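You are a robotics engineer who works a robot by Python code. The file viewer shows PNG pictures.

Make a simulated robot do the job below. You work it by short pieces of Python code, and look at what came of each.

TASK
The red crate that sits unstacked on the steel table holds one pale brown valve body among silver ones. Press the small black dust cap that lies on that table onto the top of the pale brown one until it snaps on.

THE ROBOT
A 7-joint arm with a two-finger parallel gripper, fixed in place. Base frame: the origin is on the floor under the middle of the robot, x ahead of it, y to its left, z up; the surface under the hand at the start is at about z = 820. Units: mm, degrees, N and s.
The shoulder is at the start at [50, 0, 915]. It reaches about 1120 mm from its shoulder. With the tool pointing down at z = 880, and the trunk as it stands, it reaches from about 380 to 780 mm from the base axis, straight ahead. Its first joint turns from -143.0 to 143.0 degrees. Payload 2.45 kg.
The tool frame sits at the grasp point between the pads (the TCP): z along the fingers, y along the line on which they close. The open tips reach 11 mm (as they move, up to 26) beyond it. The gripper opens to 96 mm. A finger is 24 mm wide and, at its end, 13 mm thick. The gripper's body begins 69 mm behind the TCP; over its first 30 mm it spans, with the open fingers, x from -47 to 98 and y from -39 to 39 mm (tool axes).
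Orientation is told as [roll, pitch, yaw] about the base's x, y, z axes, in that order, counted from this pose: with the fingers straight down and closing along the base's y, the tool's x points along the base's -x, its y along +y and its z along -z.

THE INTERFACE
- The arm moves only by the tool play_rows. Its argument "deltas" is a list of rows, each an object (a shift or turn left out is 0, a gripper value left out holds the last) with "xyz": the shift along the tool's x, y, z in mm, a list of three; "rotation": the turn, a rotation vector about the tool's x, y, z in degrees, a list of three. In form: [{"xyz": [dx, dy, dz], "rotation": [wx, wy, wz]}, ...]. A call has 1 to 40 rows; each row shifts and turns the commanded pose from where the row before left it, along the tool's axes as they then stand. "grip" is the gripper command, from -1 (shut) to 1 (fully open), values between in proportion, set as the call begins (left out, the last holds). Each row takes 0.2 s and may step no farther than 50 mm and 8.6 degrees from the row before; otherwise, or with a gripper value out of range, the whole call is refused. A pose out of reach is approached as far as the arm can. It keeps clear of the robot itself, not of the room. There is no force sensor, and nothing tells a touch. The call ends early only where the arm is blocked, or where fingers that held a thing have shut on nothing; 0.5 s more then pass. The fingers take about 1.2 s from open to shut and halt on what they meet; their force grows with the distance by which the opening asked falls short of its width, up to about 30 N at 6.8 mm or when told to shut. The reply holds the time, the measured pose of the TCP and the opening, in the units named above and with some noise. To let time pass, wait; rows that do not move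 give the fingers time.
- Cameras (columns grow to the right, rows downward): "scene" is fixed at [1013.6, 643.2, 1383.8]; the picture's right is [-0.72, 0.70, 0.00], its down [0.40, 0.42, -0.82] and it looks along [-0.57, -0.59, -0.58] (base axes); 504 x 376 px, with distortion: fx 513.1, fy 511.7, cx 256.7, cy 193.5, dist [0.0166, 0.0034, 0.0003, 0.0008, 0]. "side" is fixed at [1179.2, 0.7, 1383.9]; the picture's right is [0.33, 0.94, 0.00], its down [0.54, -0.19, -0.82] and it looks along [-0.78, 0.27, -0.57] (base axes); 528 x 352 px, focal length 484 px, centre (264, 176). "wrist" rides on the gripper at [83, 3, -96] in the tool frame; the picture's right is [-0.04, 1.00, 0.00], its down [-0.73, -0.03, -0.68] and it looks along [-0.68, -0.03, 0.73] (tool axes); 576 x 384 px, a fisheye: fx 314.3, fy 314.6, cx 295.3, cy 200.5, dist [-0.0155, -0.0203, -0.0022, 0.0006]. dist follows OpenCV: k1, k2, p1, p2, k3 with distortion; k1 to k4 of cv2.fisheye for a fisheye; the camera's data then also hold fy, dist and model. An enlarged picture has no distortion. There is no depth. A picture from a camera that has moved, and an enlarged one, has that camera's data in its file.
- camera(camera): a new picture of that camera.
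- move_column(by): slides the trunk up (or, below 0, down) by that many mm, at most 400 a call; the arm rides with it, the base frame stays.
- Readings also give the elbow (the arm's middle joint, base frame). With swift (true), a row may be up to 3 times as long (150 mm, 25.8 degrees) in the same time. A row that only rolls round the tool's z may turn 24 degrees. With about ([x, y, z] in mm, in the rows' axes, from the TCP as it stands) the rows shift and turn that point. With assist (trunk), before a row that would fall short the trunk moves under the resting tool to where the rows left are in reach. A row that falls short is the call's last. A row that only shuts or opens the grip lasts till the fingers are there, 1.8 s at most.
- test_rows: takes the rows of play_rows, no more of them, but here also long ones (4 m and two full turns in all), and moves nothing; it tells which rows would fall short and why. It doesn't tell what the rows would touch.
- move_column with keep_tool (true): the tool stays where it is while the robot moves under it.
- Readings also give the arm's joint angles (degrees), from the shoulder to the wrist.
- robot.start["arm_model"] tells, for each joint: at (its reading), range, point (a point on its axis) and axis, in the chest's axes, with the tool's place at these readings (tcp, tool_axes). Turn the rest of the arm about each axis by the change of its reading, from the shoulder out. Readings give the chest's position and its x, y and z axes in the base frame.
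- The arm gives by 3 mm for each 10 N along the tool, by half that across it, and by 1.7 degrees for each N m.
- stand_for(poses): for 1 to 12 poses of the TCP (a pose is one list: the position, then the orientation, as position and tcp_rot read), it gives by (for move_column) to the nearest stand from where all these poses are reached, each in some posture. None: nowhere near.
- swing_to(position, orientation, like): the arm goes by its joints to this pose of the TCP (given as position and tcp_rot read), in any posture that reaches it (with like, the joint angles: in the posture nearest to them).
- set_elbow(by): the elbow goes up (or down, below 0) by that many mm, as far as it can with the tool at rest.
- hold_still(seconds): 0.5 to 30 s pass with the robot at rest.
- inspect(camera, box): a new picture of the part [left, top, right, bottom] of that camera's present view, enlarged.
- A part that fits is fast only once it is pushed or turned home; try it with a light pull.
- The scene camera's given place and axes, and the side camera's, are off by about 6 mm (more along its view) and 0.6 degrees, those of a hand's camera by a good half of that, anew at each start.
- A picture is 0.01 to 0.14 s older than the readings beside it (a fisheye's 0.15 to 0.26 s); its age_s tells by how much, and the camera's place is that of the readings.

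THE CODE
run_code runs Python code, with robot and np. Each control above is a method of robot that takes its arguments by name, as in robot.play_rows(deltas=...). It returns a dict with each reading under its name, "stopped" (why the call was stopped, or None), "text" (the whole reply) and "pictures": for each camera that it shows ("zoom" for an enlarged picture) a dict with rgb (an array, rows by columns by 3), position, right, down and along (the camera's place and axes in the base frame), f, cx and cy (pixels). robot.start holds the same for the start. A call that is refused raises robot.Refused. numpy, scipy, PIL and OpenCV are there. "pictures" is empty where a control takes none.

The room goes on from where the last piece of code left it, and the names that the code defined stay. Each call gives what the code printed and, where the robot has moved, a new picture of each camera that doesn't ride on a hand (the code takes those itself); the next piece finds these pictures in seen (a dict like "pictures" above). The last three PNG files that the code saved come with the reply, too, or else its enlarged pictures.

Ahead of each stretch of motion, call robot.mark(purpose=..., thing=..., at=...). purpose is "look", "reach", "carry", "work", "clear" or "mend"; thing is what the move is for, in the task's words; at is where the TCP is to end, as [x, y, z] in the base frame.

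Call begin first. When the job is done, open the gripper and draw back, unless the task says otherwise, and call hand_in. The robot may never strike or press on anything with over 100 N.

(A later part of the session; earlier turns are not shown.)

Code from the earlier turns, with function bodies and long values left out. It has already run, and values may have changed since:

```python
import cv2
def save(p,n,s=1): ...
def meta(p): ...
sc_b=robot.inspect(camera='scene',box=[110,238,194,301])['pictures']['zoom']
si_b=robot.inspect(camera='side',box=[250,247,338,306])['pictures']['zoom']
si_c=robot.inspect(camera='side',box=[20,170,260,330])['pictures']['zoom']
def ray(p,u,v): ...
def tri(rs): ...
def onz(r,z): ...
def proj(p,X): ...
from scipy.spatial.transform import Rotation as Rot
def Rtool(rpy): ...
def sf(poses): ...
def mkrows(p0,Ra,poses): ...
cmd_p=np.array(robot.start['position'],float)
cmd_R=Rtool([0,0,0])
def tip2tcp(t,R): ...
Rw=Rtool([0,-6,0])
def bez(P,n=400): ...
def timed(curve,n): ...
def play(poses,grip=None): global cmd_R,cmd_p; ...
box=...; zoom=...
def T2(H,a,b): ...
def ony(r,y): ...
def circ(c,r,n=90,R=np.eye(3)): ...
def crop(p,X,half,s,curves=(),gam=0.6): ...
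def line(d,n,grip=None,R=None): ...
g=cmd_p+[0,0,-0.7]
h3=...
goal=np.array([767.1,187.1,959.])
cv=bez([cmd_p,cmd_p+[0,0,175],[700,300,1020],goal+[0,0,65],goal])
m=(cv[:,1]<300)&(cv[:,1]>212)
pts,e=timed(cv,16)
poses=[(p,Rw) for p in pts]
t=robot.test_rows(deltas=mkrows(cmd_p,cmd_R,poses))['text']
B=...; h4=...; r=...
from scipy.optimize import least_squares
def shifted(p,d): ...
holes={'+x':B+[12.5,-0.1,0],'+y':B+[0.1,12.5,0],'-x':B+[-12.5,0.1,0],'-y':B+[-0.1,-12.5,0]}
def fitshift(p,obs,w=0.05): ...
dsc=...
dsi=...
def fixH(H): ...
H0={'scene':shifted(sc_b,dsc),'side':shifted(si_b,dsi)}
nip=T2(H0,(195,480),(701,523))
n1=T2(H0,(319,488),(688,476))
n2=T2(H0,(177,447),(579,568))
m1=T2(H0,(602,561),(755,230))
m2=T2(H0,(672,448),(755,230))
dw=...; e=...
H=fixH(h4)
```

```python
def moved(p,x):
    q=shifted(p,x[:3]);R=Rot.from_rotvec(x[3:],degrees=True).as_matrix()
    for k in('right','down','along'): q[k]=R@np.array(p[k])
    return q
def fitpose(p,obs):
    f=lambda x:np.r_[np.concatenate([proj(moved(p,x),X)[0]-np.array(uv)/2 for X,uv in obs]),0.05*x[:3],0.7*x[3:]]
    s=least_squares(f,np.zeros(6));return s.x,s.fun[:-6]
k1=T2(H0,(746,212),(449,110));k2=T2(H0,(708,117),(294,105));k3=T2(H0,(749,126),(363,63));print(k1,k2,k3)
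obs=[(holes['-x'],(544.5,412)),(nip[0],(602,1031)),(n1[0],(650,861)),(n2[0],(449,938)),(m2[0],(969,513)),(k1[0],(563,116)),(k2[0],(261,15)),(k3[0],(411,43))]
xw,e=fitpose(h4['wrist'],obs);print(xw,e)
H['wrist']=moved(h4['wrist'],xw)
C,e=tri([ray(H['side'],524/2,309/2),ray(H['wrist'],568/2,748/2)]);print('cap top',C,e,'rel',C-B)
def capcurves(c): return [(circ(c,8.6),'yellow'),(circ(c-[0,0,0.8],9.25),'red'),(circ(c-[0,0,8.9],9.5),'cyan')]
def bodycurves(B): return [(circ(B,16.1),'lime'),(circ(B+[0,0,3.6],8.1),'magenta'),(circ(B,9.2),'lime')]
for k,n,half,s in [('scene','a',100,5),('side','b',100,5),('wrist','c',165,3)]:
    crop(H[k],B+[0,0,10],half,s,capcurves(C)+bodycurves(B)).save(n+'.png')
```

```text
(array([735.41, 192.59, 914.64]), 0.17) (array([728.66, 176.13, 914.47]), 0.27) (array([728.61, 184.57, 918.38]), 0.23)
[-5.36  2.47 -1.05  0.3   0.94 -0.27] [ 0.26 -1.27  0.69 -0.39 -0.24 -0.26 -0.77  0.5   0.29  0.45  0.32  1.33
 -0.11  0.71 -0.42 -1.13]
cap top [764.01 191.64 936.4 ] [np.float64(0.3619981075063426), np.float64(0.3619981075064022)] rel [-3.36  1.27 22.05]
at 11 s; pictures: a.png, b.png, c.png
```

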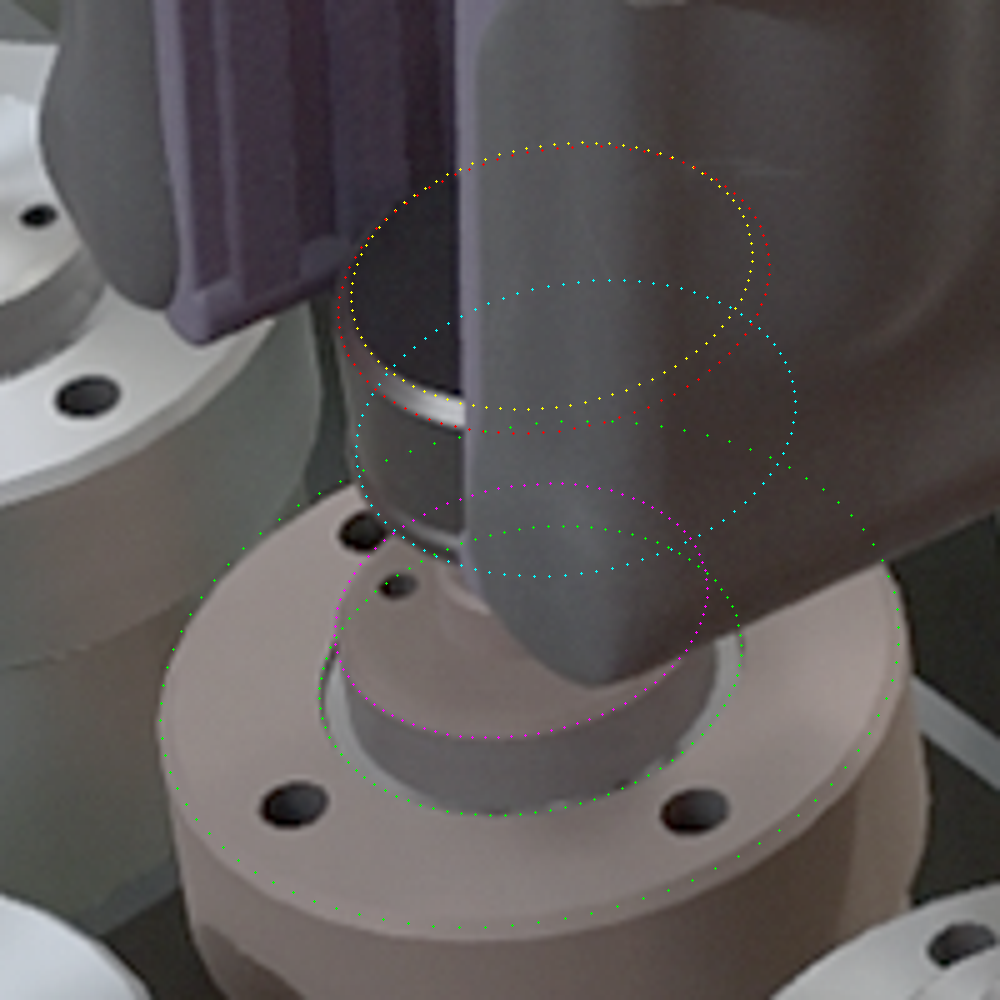

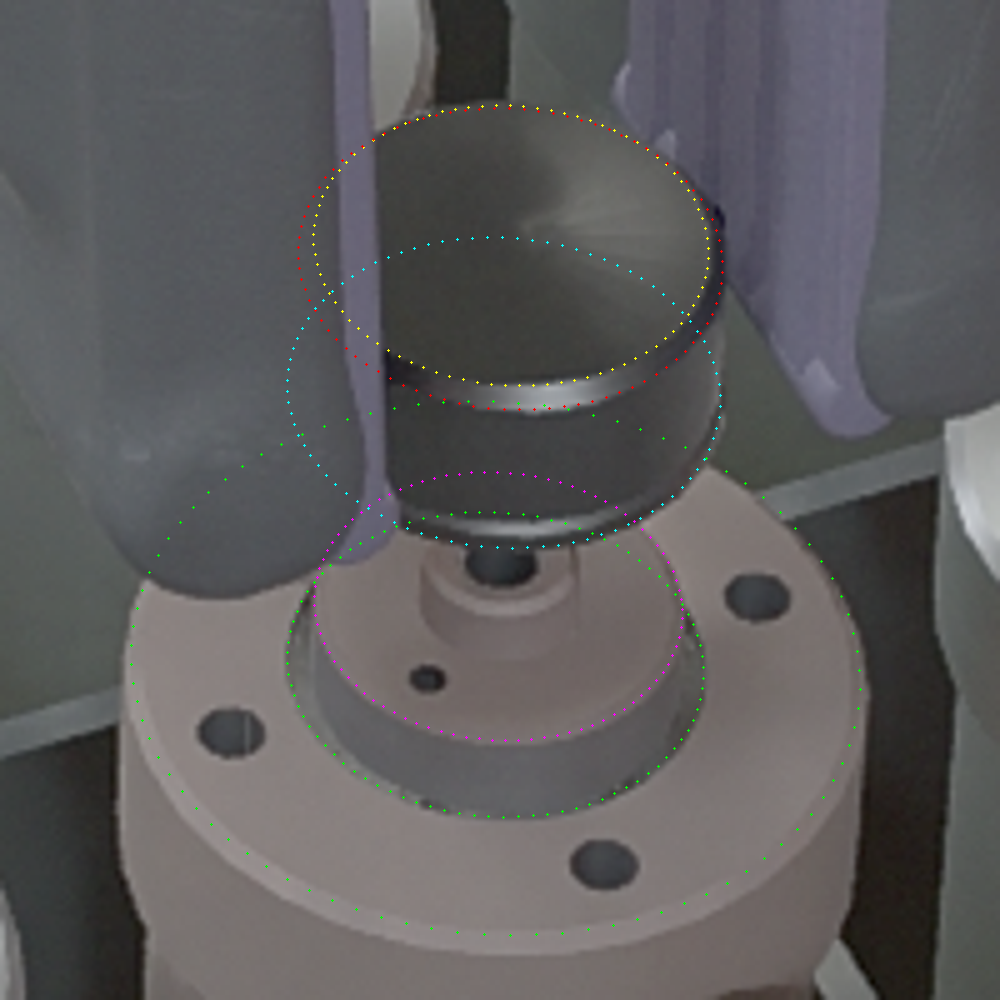

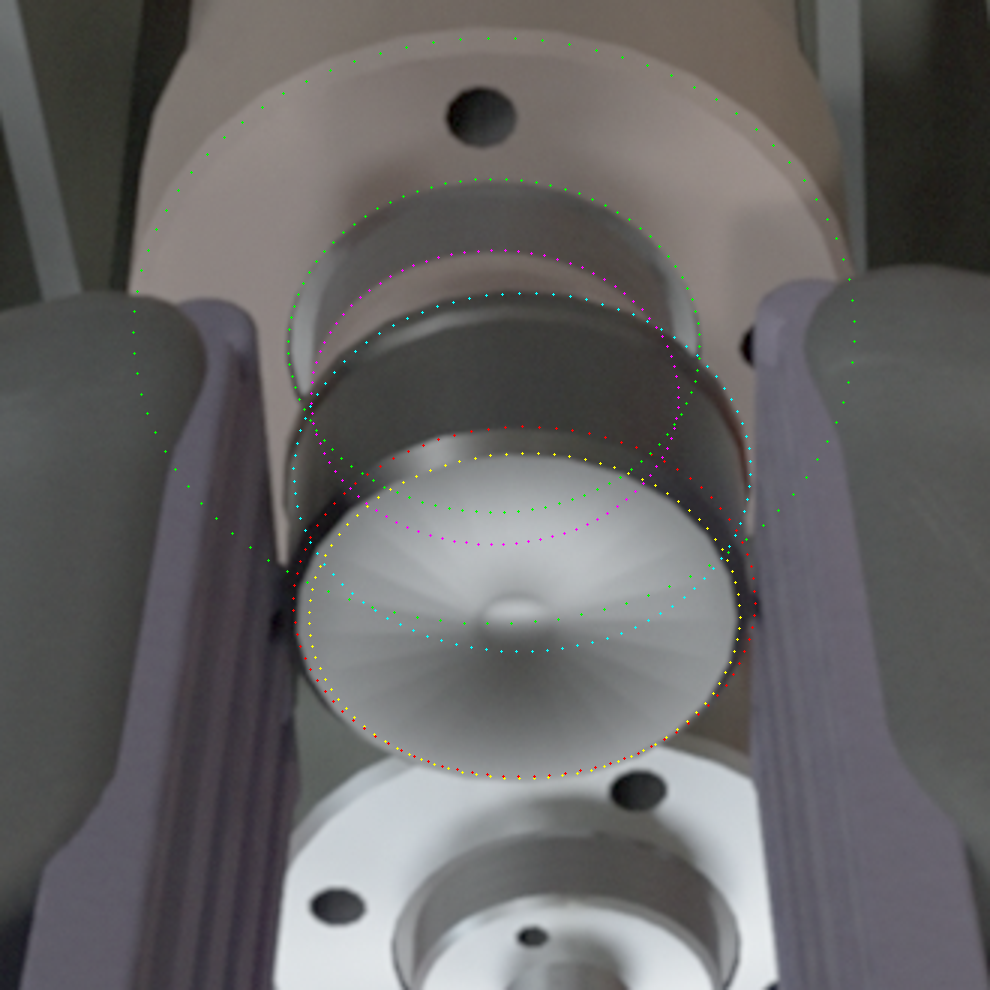

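```python
d=np.array([3.2,-1.0,-7.5])
robot.mark(purpose='carry',thing='small black dust cap',at=(cmd_p+d).tolist())
r4=r
r=line(d,4)
wbox=box(robot.camera(camera='wrist')['pictures']['wrist'],cmd_p+[3,2,-32],140,140)
def shots():
    return {'scene':zoom('scene',B+[0,0,20],84,63),'side':zoom('side',B+[0,0,20],88,59),'wrist':robot.inspect(camera='wrist',box=wbox)['pictures']['zoom']}
def show(h,C,Bc=B):
    H=fixH(h);H['wrist']=moved(h['wrist'],xw)
    for k,n,half,s in [('scene','a',100,5),('side','b',100,5),('wrist','c',165,3)]:
        crop(H[k],B+[0,0,5],half,s,capcurves(C)+bodycurves(Bc)[:1]+[(circ(X-B+Bc,1.55,14),'white') for X in holes.values()]).save(n+'.png')
    return H
h5=shots()
C4=B+[-3.2,1.0,22.05]
C5=C4+np.array(r['position'])-np.array(r4['position']);print(C5-B)
H5=show(h5,C5)
```

```text
cmd [770.3 186.1 951.5] 
 time_s: 11.7
position: [770.6, 187.1, 949.6]
tcp_rot: [0.1, -6.0, -0.2]
width: 20.7
joint angles: [-8.2, 24.9, -4.6, 0.7, 0.6, 32.1, 17.6]
elbow: [520.7, 118.4, 1211.9]
joints allow a turn about the tool's z of: [160.0, -190.0]
trunk travel left (down, up): [-575.0, 65.0]
chest position: [-0.0, -0.7, 1001.5]
chest axes: [[1.0, 0.0, -0.0001], [0.0, 1.0, -0.0002], [0.0001, 0.0002, 1.0]] 
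stopped None
[-0.1  -0.4  12.95]
at 12 s; pictures: scene, side, a.png, b.png, c.png
```

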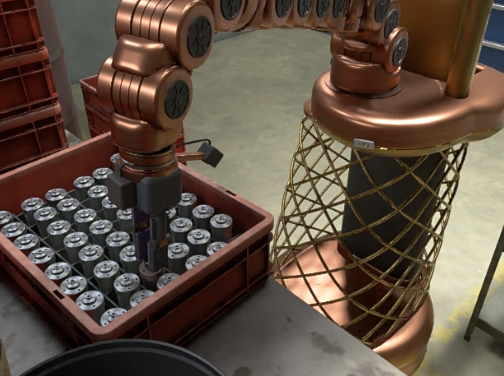

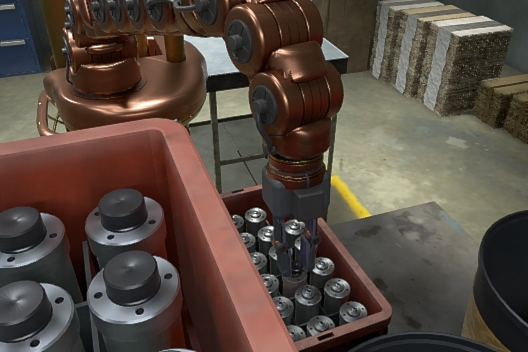

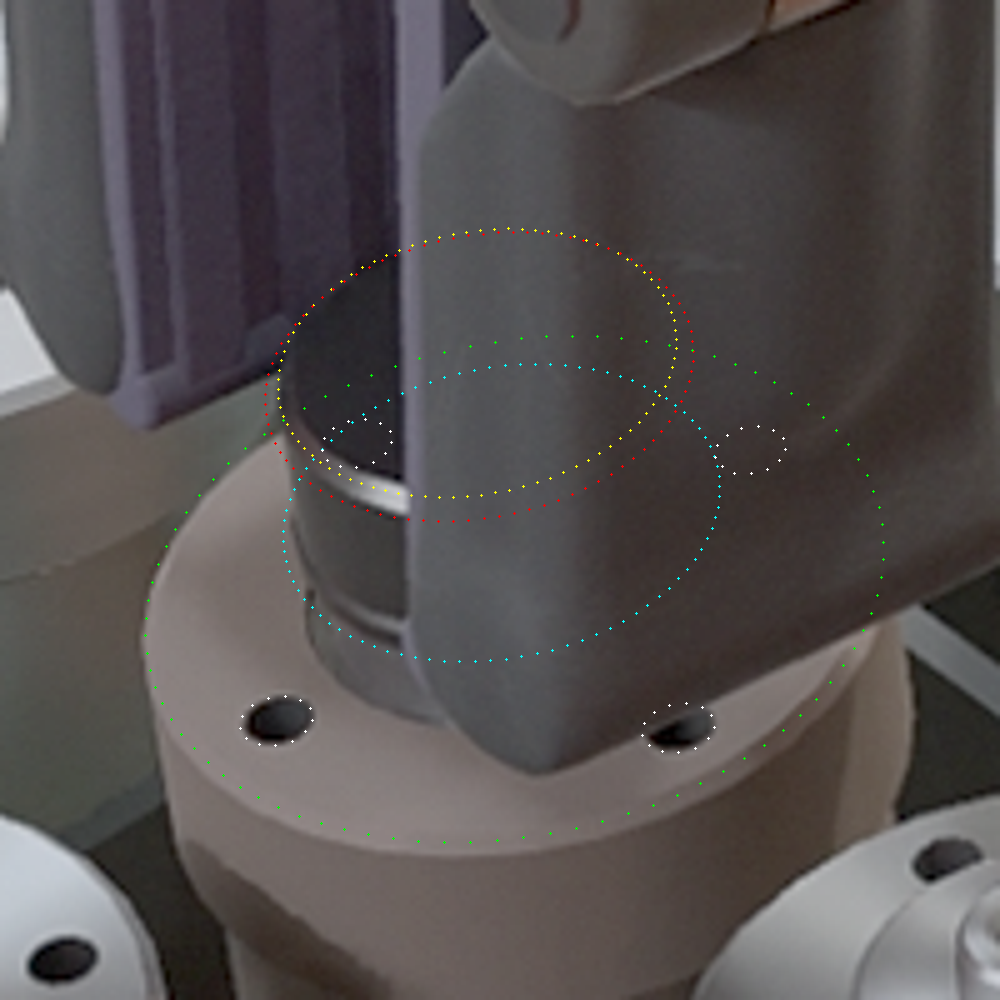

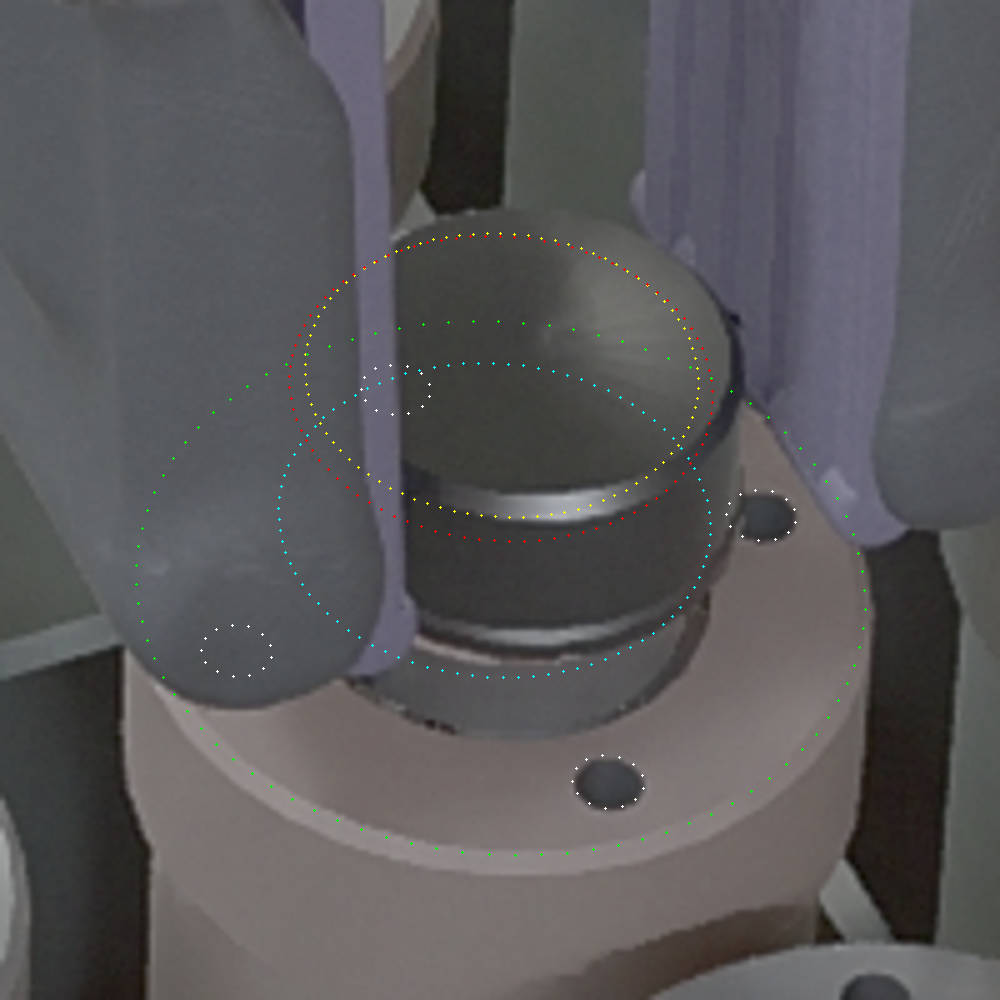

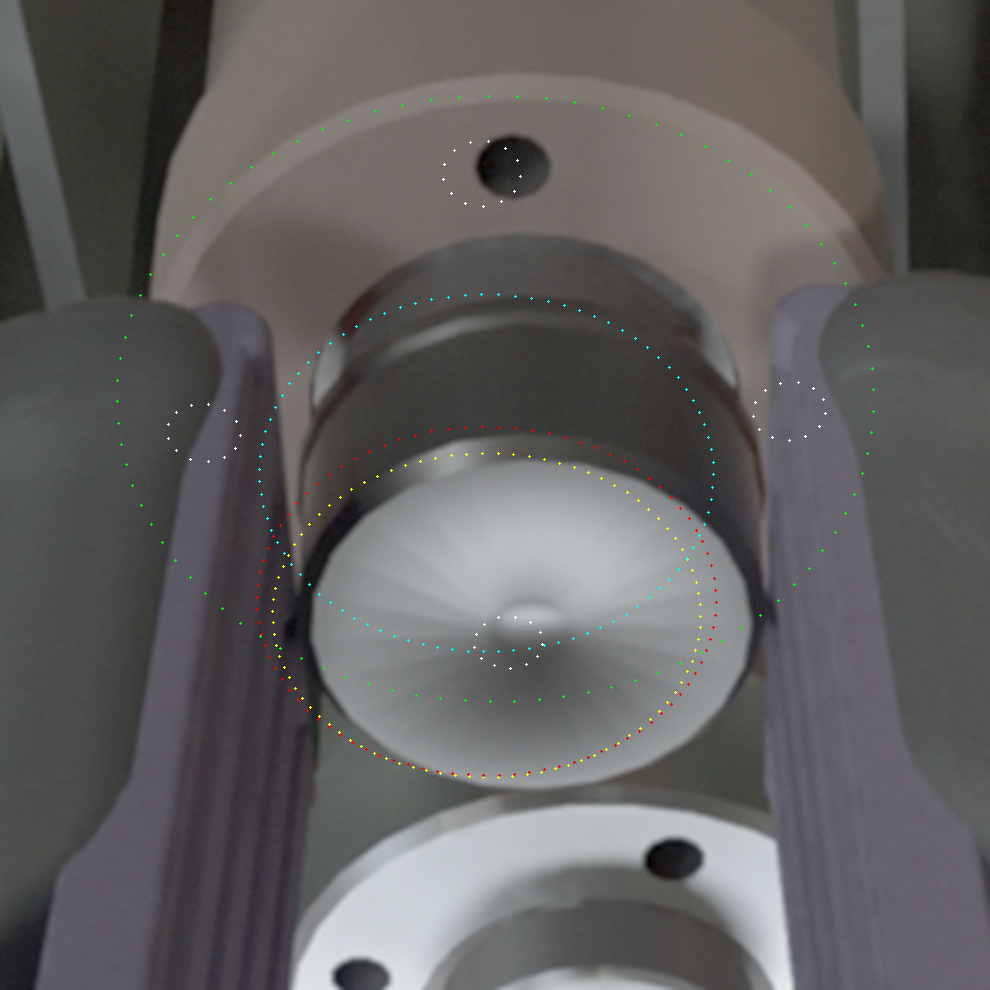

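```python
def solve_d(H,C,sh):
    f=lambda d:np.concatenate([proj(H[k],C+d)[0]-proj(H[k],C)[0]-np.array(v) for k,v in sh.items()])
    s=least_squares(f,np.zeros(3));return s.x,s.fun
d,e=solve_d(H5,C5,{'side':(32/5,-23/5),'scene':(8/5,-2/5),'wrist':(14/3,18/3)});print(C5+d-B,e)
def track(pa,pb,uv,half,search=60):
    u,v=int(uv[0]),int(uv[1]);A=pa['rgb'].astype(np.float32);Bm=pb['rgb'].astype(np.float32)
    T=A[v-half:v+half+1,u-half:u+half+1]
    l=max(0,u-half-search);t=max(0,v-half-search)
    M=cv2.matchTemplate(Bm[t:v+half+search,l:u+half+search],T,cv2.TM_CCOEFF_NORMED)
    _,mx,_,(x,y)=cv2.minMaxLoc(M)
    sub=lambda a,b,c:0.5*(a-c)/(a-2*b+c)
    return np.array([l+x+half+sub(*M[y,x-1:x+2])-u,t+y+half+sub(*M[y-1:y+2,x])-v]),mx
def handmove(ha,hb,Ca):
    Ha=fixH(ha);f=[];obs=[]
    for k,off,half in [('scene',[8.4,22.4,42.7],24),('scene',[-3,31,45],22),('side',[7.9,-22.7,42.3],24)]:
        X=Ca+off;s,m=track(ha[k],hb[k],proj(Ha[k],X)[0],half);obs.append((k,X,s));print(k,s,round(m,2))
    s=least_squares(lambda d:np.concatenate([proj(Ha[k],X+d)[0]-proj(Ha[k],X)[0]-v for k,X,v in obs]),np.zeros(3));return s.x,s.fun
dm,e=handmove(h4,h5,C4);print(dm,e,C4+dm-B)
```

```text
[ 0.04  0.38 13.93] [-2.67  0.97 -0.63 -0.86  1.92  0.05]
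scene [-8.82 36.51] 0.96
scene [-9.34 36.41] 0.95
side [ 2.72 40.52] 0.94
[ 3.06 -0.46 -8.29] [-0.19  0.18 -0.04  0.35 -0.26 -0.53] [-0.14  0.54 13.76]
at 12 s; pictures: none, as the robot has not moved
```

```python
C5=C4+dm
p0=cmd_p.copy();p_hover=p0.copy()
steps=[[0.1,-0.6,-0.2],[0.1,-0.6,-1.0],[0.1,-0.6,-2.4],[0.1,-0.6,-4.0],[0.1,-0.6,-5.6],[0.2,-0.6,-7.2],[0.3,-0.6,-8.5],[0.3,-0.6,-9.2]]
robot.mark(purpose='work',thing='dust cap onto the pale brown valve body',at=(p0+steps[-1]).tolist())
r=play([(p0+s,Rw) for s in steps])
h6=shots()
dm,e=handmove(h5,h6,C5);C6=C5+dm;print(dm,e,C6-B)
H6=show(h6,B+[0,0,8.9])
```

```text
cmd [770.6 185.5 942.3] 
 time_s: 13.5
position: [769.6, 186.1, 945.9]
tcp_rot: [0.1, -6.2, -0.4]
width: 20.7
joint angles: [-8.1, 24.7, -4.7, 1.4, 0.8, 31.4, 17.6]
elbow: [520.6, 117.7, 1214.8]
joints allow a turn about the tool's z of: [160.0, -190.0]
trunk travel left (down, up): [-575.0, 65.0]
chest position: [-0.4, -0.8, 1001.6]
chest axes: [[1.0, 0.0, 0.0003], [0.0, 1.0, -0.0001], [-0.0003, 0.0001, 1.0]] 
stopped None
scene [ 1.24 15.67] 0.97
scene [ 0.89 15.6 ] 0.97
side [-6.2  18.66] 0.97
[-0.35 -1.13 -5.18] [ 0.01 -0.02 -0.06  0.13 -0.05 -0.1 ] [-0.49 -0.59  8.58]
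at 14 s; pictures: scene, side, a.png, b.png, c.png
```

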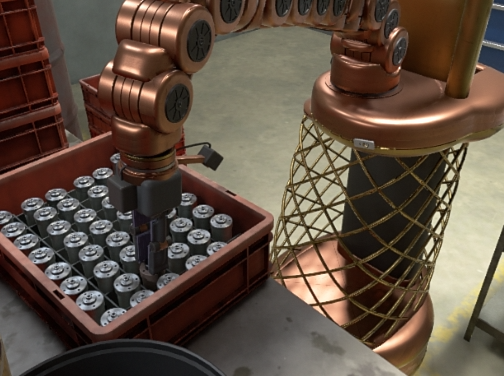

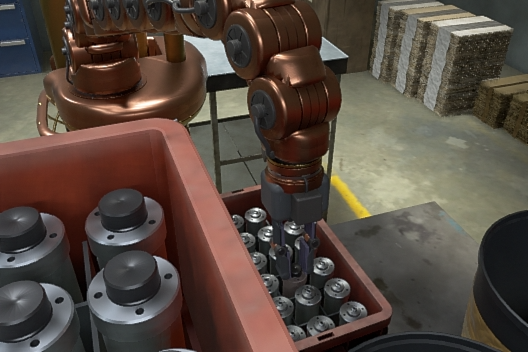

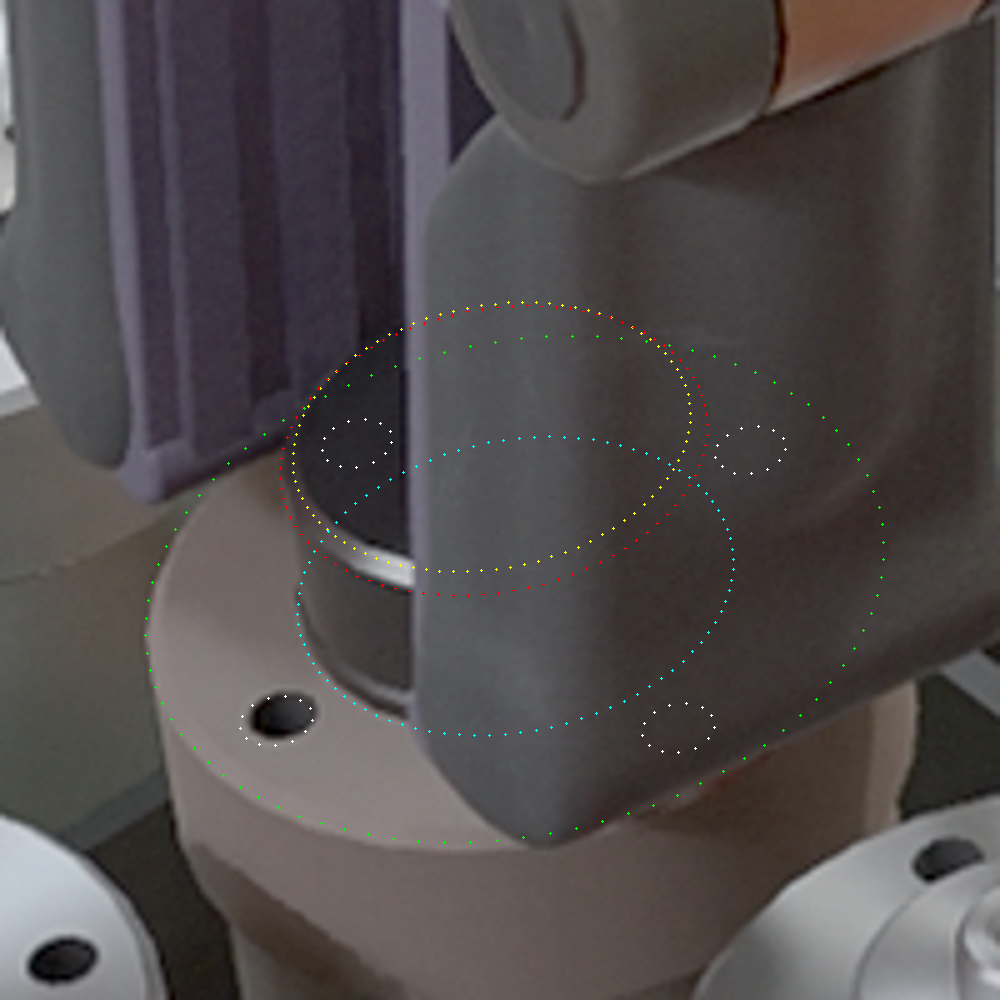

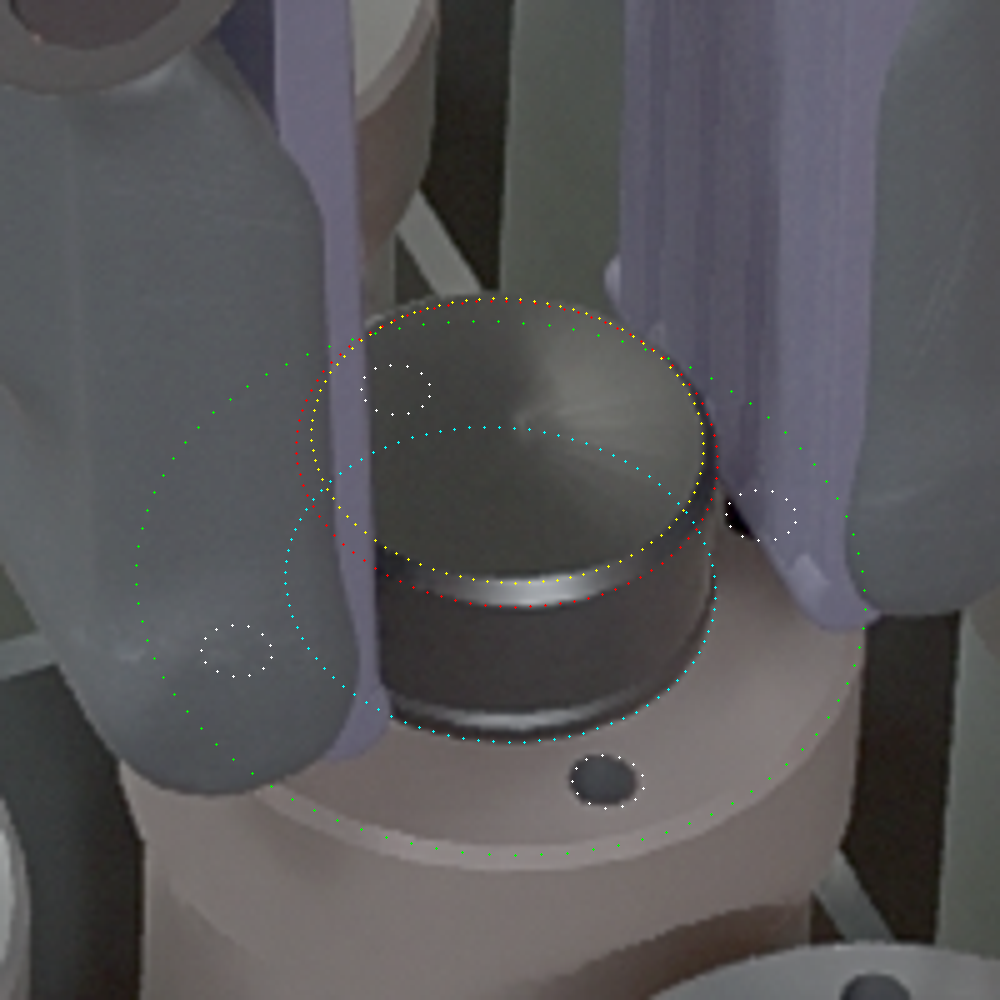

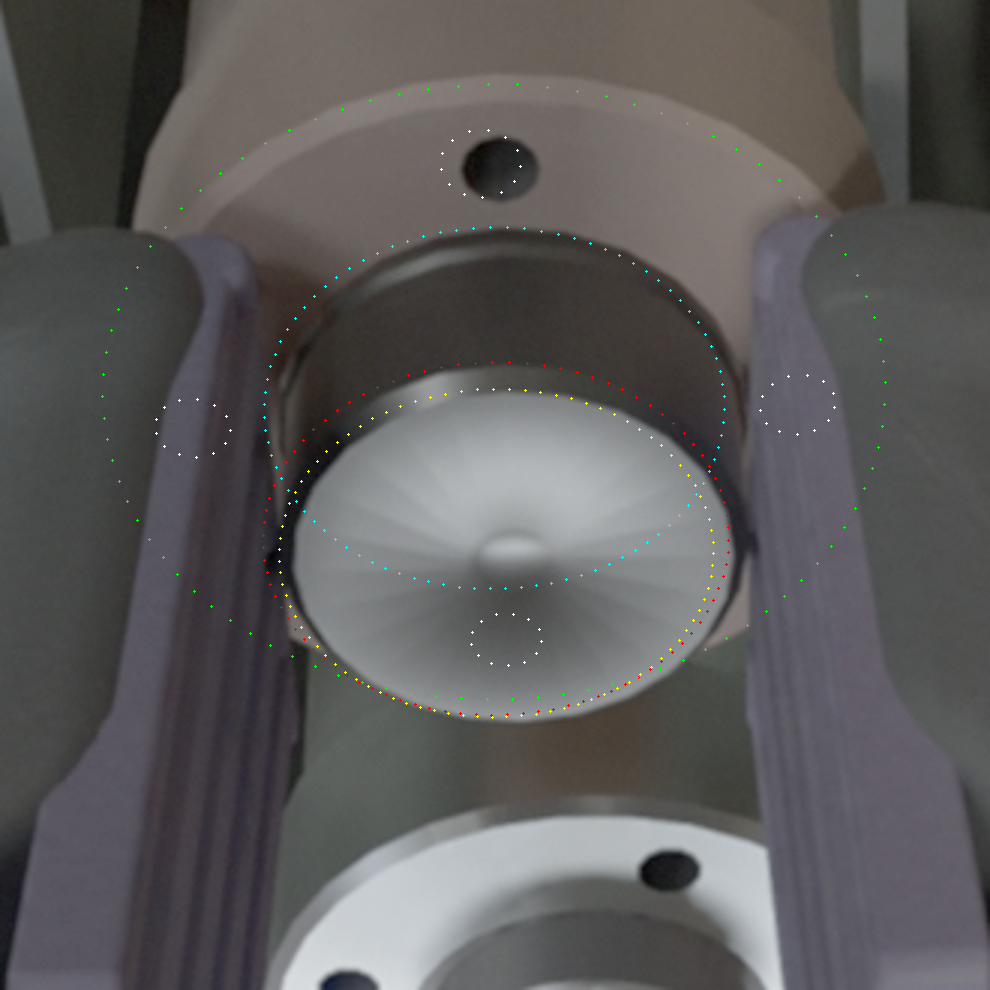

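```python
# reference: a capped body in the stacked crate (side camera)
def fref(x):
    c=x[:3];a=x[3]
    out=[]
    for i,uv in enumerate([(344,551),(527,622),(652,467)]):
        out.append(proj(si_c,c+12.5*np.array([np.cos(a+i*np.pi/2),np.sin(a+i*np.pi/2),0]))[0]-np.array(uv)/2)
    return np.concatenate(out)
o,dd=ray(si_c,250,255)
s=least_squares(fref,np.r_[o+dd*180,-1.3]);print(s.x,s.fun)
Bref=s.x[:3]
def overlay(p,Bc,h,half,sc):
    return crop(p,Bc+[0,0,4],half,sc,capcurves(Bc+[0,0,h])+[(circ(Bc,16.1),'lime')])
overlay(si_c,Bref,8.9,110,4).save('a.png')
for k,hole in [('scene','+x'),('side','+x')]:
    print(k,track(h4[k],h6[k],proj(H6[k],holes[hole])[0],9,10))
```

```text
[1049.38   -3.13 1252.     -1.54] [-0.06  0.1  -0.03 -0.19  0.1   0.11]
scene (array([ 0.78, -1.02], dtype=float32), 0.984046459197998)
side (array([-1.19, -0.75], dtype=float32), 0.9120693206787109)
at 14 s; pictures: a.png
```

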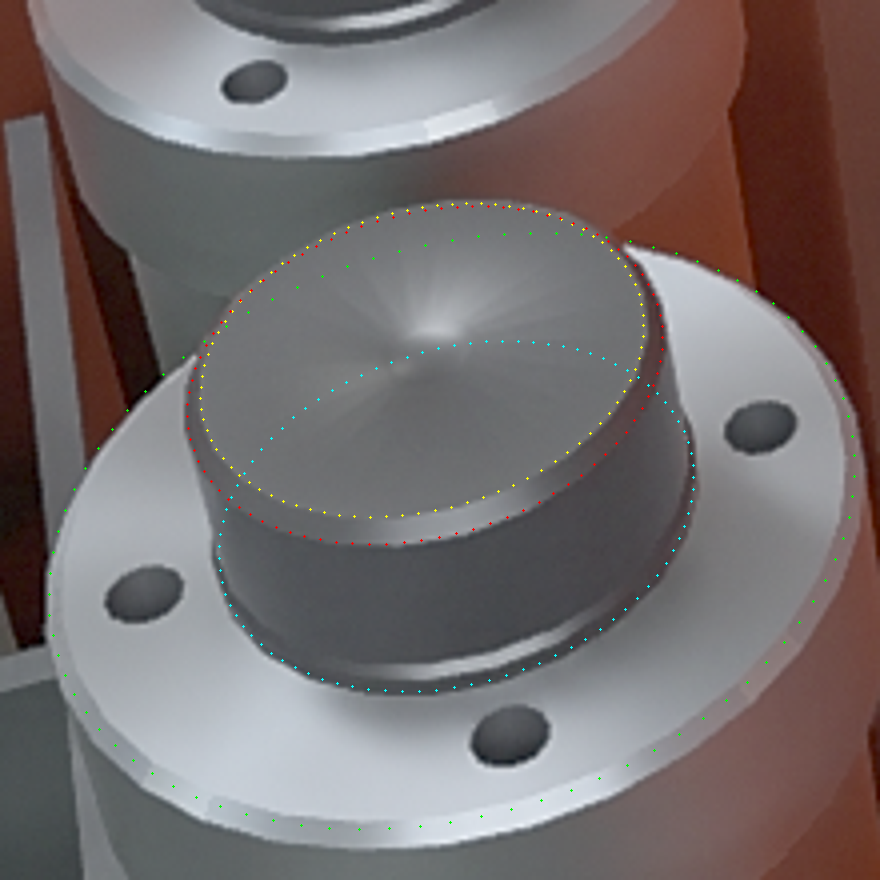

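```python
robot.mark(purpose='work',thing='press the dust cap home',at=(cmd_p+[0.4,0.1,-4.2]).tolist())
r=line([0.4,0.1,-4.2],4)
h7=shots()
dm,e=handmove(h6,h7,C6);C7=C6+dm;print('hand',dm,C7-B)
def bodymove(h):
    sh={k:track(h4[k],h[k],proj(H6[k],holes['+x'])[0],8,25)[0] for k in('scene','side')}
    return solve_d(H6,holes['+x'],sh)
print('body',bodymove(h7))
g=np.array([770.5,185.7,950.6])
robot.mark(purpose='work',thing='light pull on the dust cap to check the snap',at=g.tolist())
r=line(g-cmd_p,6)
h8=shots()
dm,e=handmove(h6,h8,C6);C8=C6+dm;print('hand',dm,C8-B)
db,e=bodymove(h8);print('body',db,e)
H8=show(h8,B+db+[0,0,8.9],B+db)
```

```text
cmd [771.  185.6 938.1] 
 time_s: 14.4
position: [769.8, 185.9, 945.5]
tcp_rot: [0.1, -6.2, -0.4]
width: 20.7
joint angles: [-8.1, 24.8, -4.6, 1.3, 0.8, 31.5, 17.5]
elbow: [521.0, 116.8, 1210.9]
joints allow a turn about the tool's z of: [160.0, -190.0]
trunk travel left (down, up): [-575.0, 65.0]
chest position: [-0.9, 1.4, 1001.4]
chest axes: [[1.0, 0.0001, 0.0007], [-0.0001, 1.0, 0.0], [-0.0007, 0.0, 1.0]] 
stopped None
scene [-1.12  1.57] 0.97
scene [-1.17  1.68] 0.96
side [-0.75  2.97] 0.96
hand [ 0.19 -0.25 -0.52] [-0.3  -0.85  8.06]
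body (array([-0.1 , -0.28, -0.04]), array([-0.03,  0.07, -0.03, -0.07]))
cmd [770.5 185.7 950.6] 
 time_s: 15.8
position: [771.7, 187.8, 947.7]
tcp_rot: [0.0, -6.0, -0.2]
width: 20.7
joint angles: [-8.2, 25.0, -4.6, 0.7, 0.6, 32.1, 17.5]
elbow: [519.7, 116.4, 1211.3]
joints allow a turn about the tool's z of: [160.0, -190.0]
trunk travel left (down, up): [-575.0, 65.0]
chest position: [0.9, 0.3, 1000.8]
chest axes: [[1.0, -0.0001, -0.0003], [0.0001, 1.0, -0.0003], [0.0003, 0.0003, 1.0]] 
stopped None
scene [-7.54 -8.15] 0.95
scene [-7.35 -8.14] 0.96
side [ 2.48 -6.01] 0.96
hand [ 1.39 -0.07  3.  ] [ 0.9  -0.66 11.58]
body [ 0.92 -0.11  3.59] [-0.04  0.09 -0.05 -0.09]
at 16 s; pictures: scene, side, a.png, b.png, c.png
```

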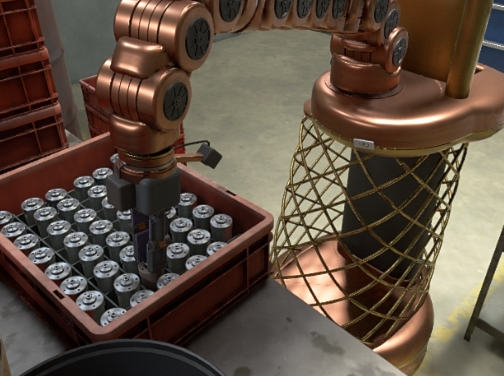

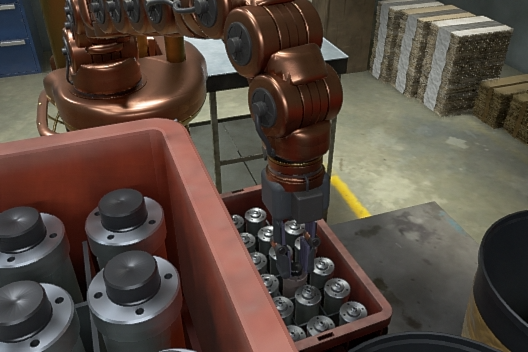

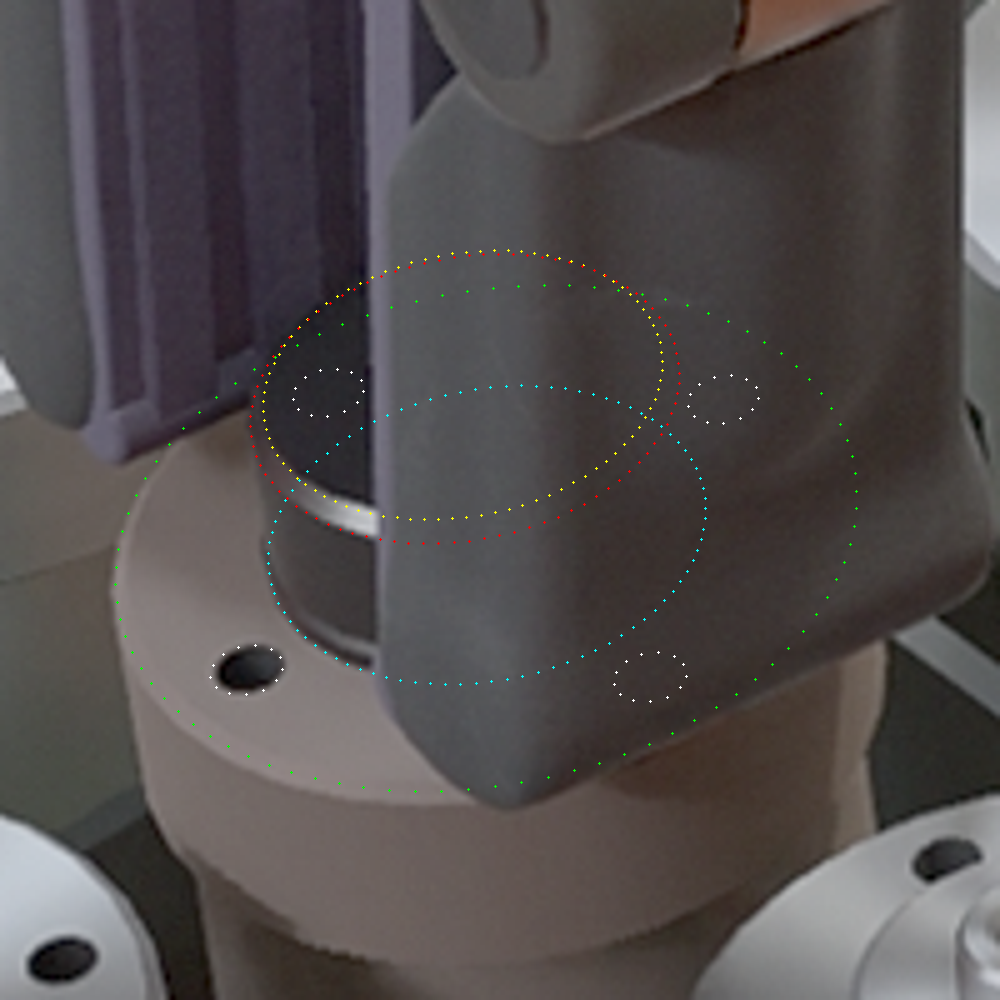

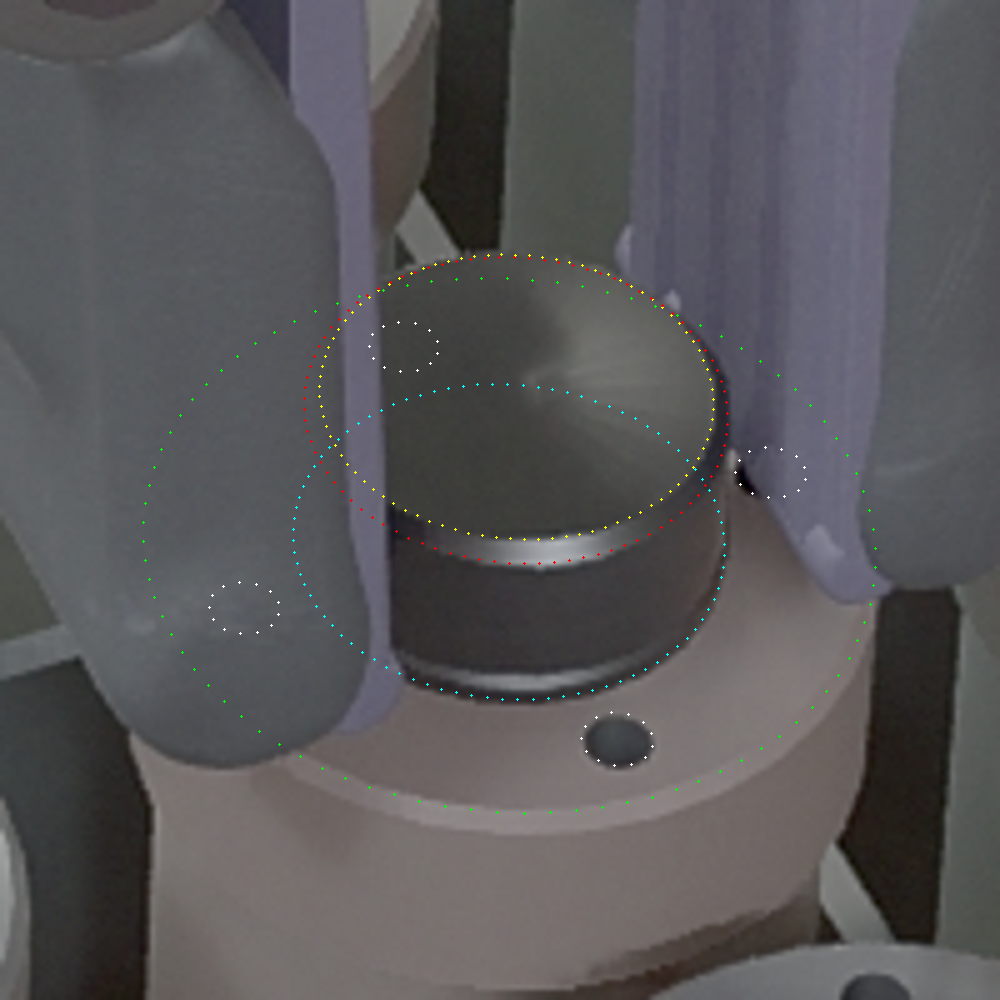

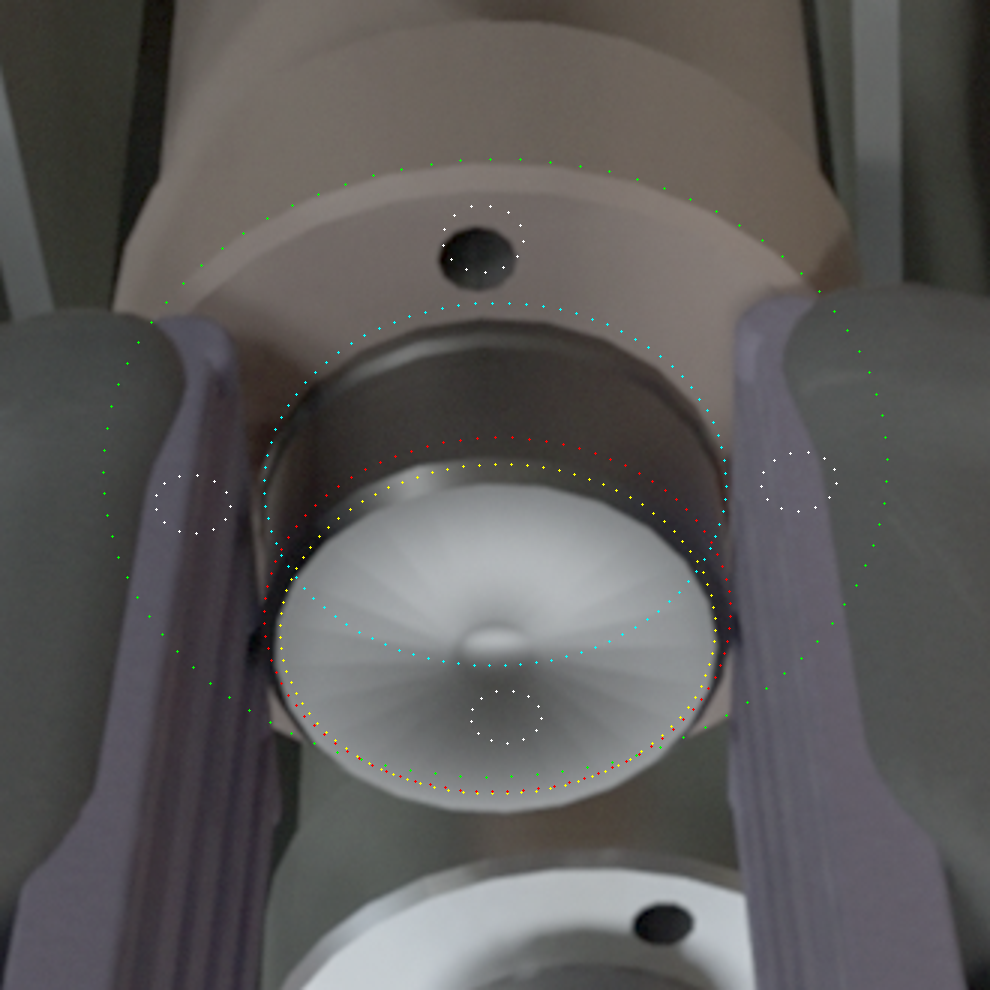

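```python
g=np.array([769.9,185.8,945.6])
robot.mark(purpose='work',thing='ease the capped pale brown valve body back down',at=g.tolist())
r=line(g-cmd_p,4)
h9=shots();db,e=bodymove(h9);print('body',db,e)
if abs(db[2])<0.5:
    goal=np.array([680,165,1070.])
    pts,e=timed(bez([cmd_p,cmd_p+[0,0,50],cmd_p+[-25,-5,95],goal]),11)
    poses=[(p,Rw) for p in pts];print(pts)
    t=robot.test_rows(deltas=mkrows(cmd_p,cmd_R,poses))['text'];print(t)
    if 'every row' in t:
        robot.mark(purpose='clear',thing='dust cap on the pale brown valve body',at=goal.tolist())
        r=robot.play_rows(deltas=[{'xyz':[0,0,0]}],grip=28.5/48-1);print(r['width'])
        if r['width']>26:
            r=play(poses[:5]); r=play(poses[5:],grip=1)
            hf={'scene':zoom('scene',B+[0,0,20],84,63),'side':zoom('side',B+[0,0,20],88,59)}
            db,e=bodymove(hf);print('body',db,e)
            overlay(shifted(hf['scene'],dsc),B+db,8.9,110,4).save('a.png')
            overlay(shifted(hf['side'],dsi),B+db,8.9,110,4).save('b.png')
            save(robot.inspect(camera='scene',box=[0,150,336,376])['pictures']['zoom'],'c.png',2)
```

```text
cmd [769.9 185.8 945.6] 
 time_s: 16.9
position: [769.8, 185.7, 945.3]
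tcp_rot: [0.0, -6.0, -0.2]
width: 20.7
joint angles: [-8.1, 24.6, -4.7, 1.5, 0.8, 31.4, 17.5]
elbow: [520.0, 119.0, 1215.3]
joints allow a turn about the tool's z of: [160.0, -190.0]
trunk travel left (down, up): [-575.0, 65.0]
chest position: [0.7, 0.3, 1000.9]
chest axes: [[1.0, 0.0, -0.0001], [0.0, 1.0, -0.0002], [0.0001, 0.0002, 1.0]] 
stopped None
body [-1.32 -0.46  0.07] [ 0.03 -0.06  0.03  0.06]
[[ 769.86  185.79  948.94]
 [ 769.31  185.68  958.68]
 [ 767.01  185.2   973.86]
 [ 761.34  183.99  992.72]
 [ 751.17  181.75 1012.66]
 [ 736.9   178.51 1030.97]
 [ 720.51  174.7  1045.92]
 [ 704.6   170.93 1056.98]
 [ 691.51  167.79 1064.41]
 [ 682.96  165.72 1068.63]
 [ 680.    165.   1070.  ]]
every row is in reach
28.7
cmd [ 751.17  181.75 1012.66] 
 time_s: 19.0
position: [750.7, 183.8, 1010.2]
tcp_rot: [0.0, -6.1, -0.2]
width: 28.7
joint angles: [-8.3, 22.5, -4.4, 1.6, 1.6, 33.3, 17.3]
elbow: [501.4, 113.8, 1262.3]
joints allow a turn about the tool's z of: [160.0, -190.0]
trunk travel left (down, up): [-575.0, 65.0]
chest position: [0.7, 0.3, 1000.9]
chest axes: [[1.0, 0.0, -0.0001], [0.0, 1.0, -0.0002], [0.0001, 0.0002, 1.0]] 
stopped None
cmd [ 680.  165. 1070.] 
 time_s: 20.6
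position: [678.1, 165.8, 1068.4]
tcp_rot: [-0.2, -6.1, -0.2]
width: 95.8
joint angles: [-8.8, 15.4, -4.5, 9.7, 4.3, 29.6, 16.0]
elbow: [428.1, 107.0, 1355.0]
joints allow a turn about the tool's z of: [150.0, -200.0]
trunk travel left (down, up): [-575.0, 65.0]
chest position: [0.5, 0.2, 1000.9]
chest axes: [[1.0, 0.0, 0.0001], [0.0, 1.0, -0.0001], [-0.0001, 0.0001, 1.0]] 
stopped None
body [-1.2 -0.6  0. ] [ 0.01 -0.01  0.01  0.01]
at 21 s; pictures: scene, side, a.png, b.png, c.png
```

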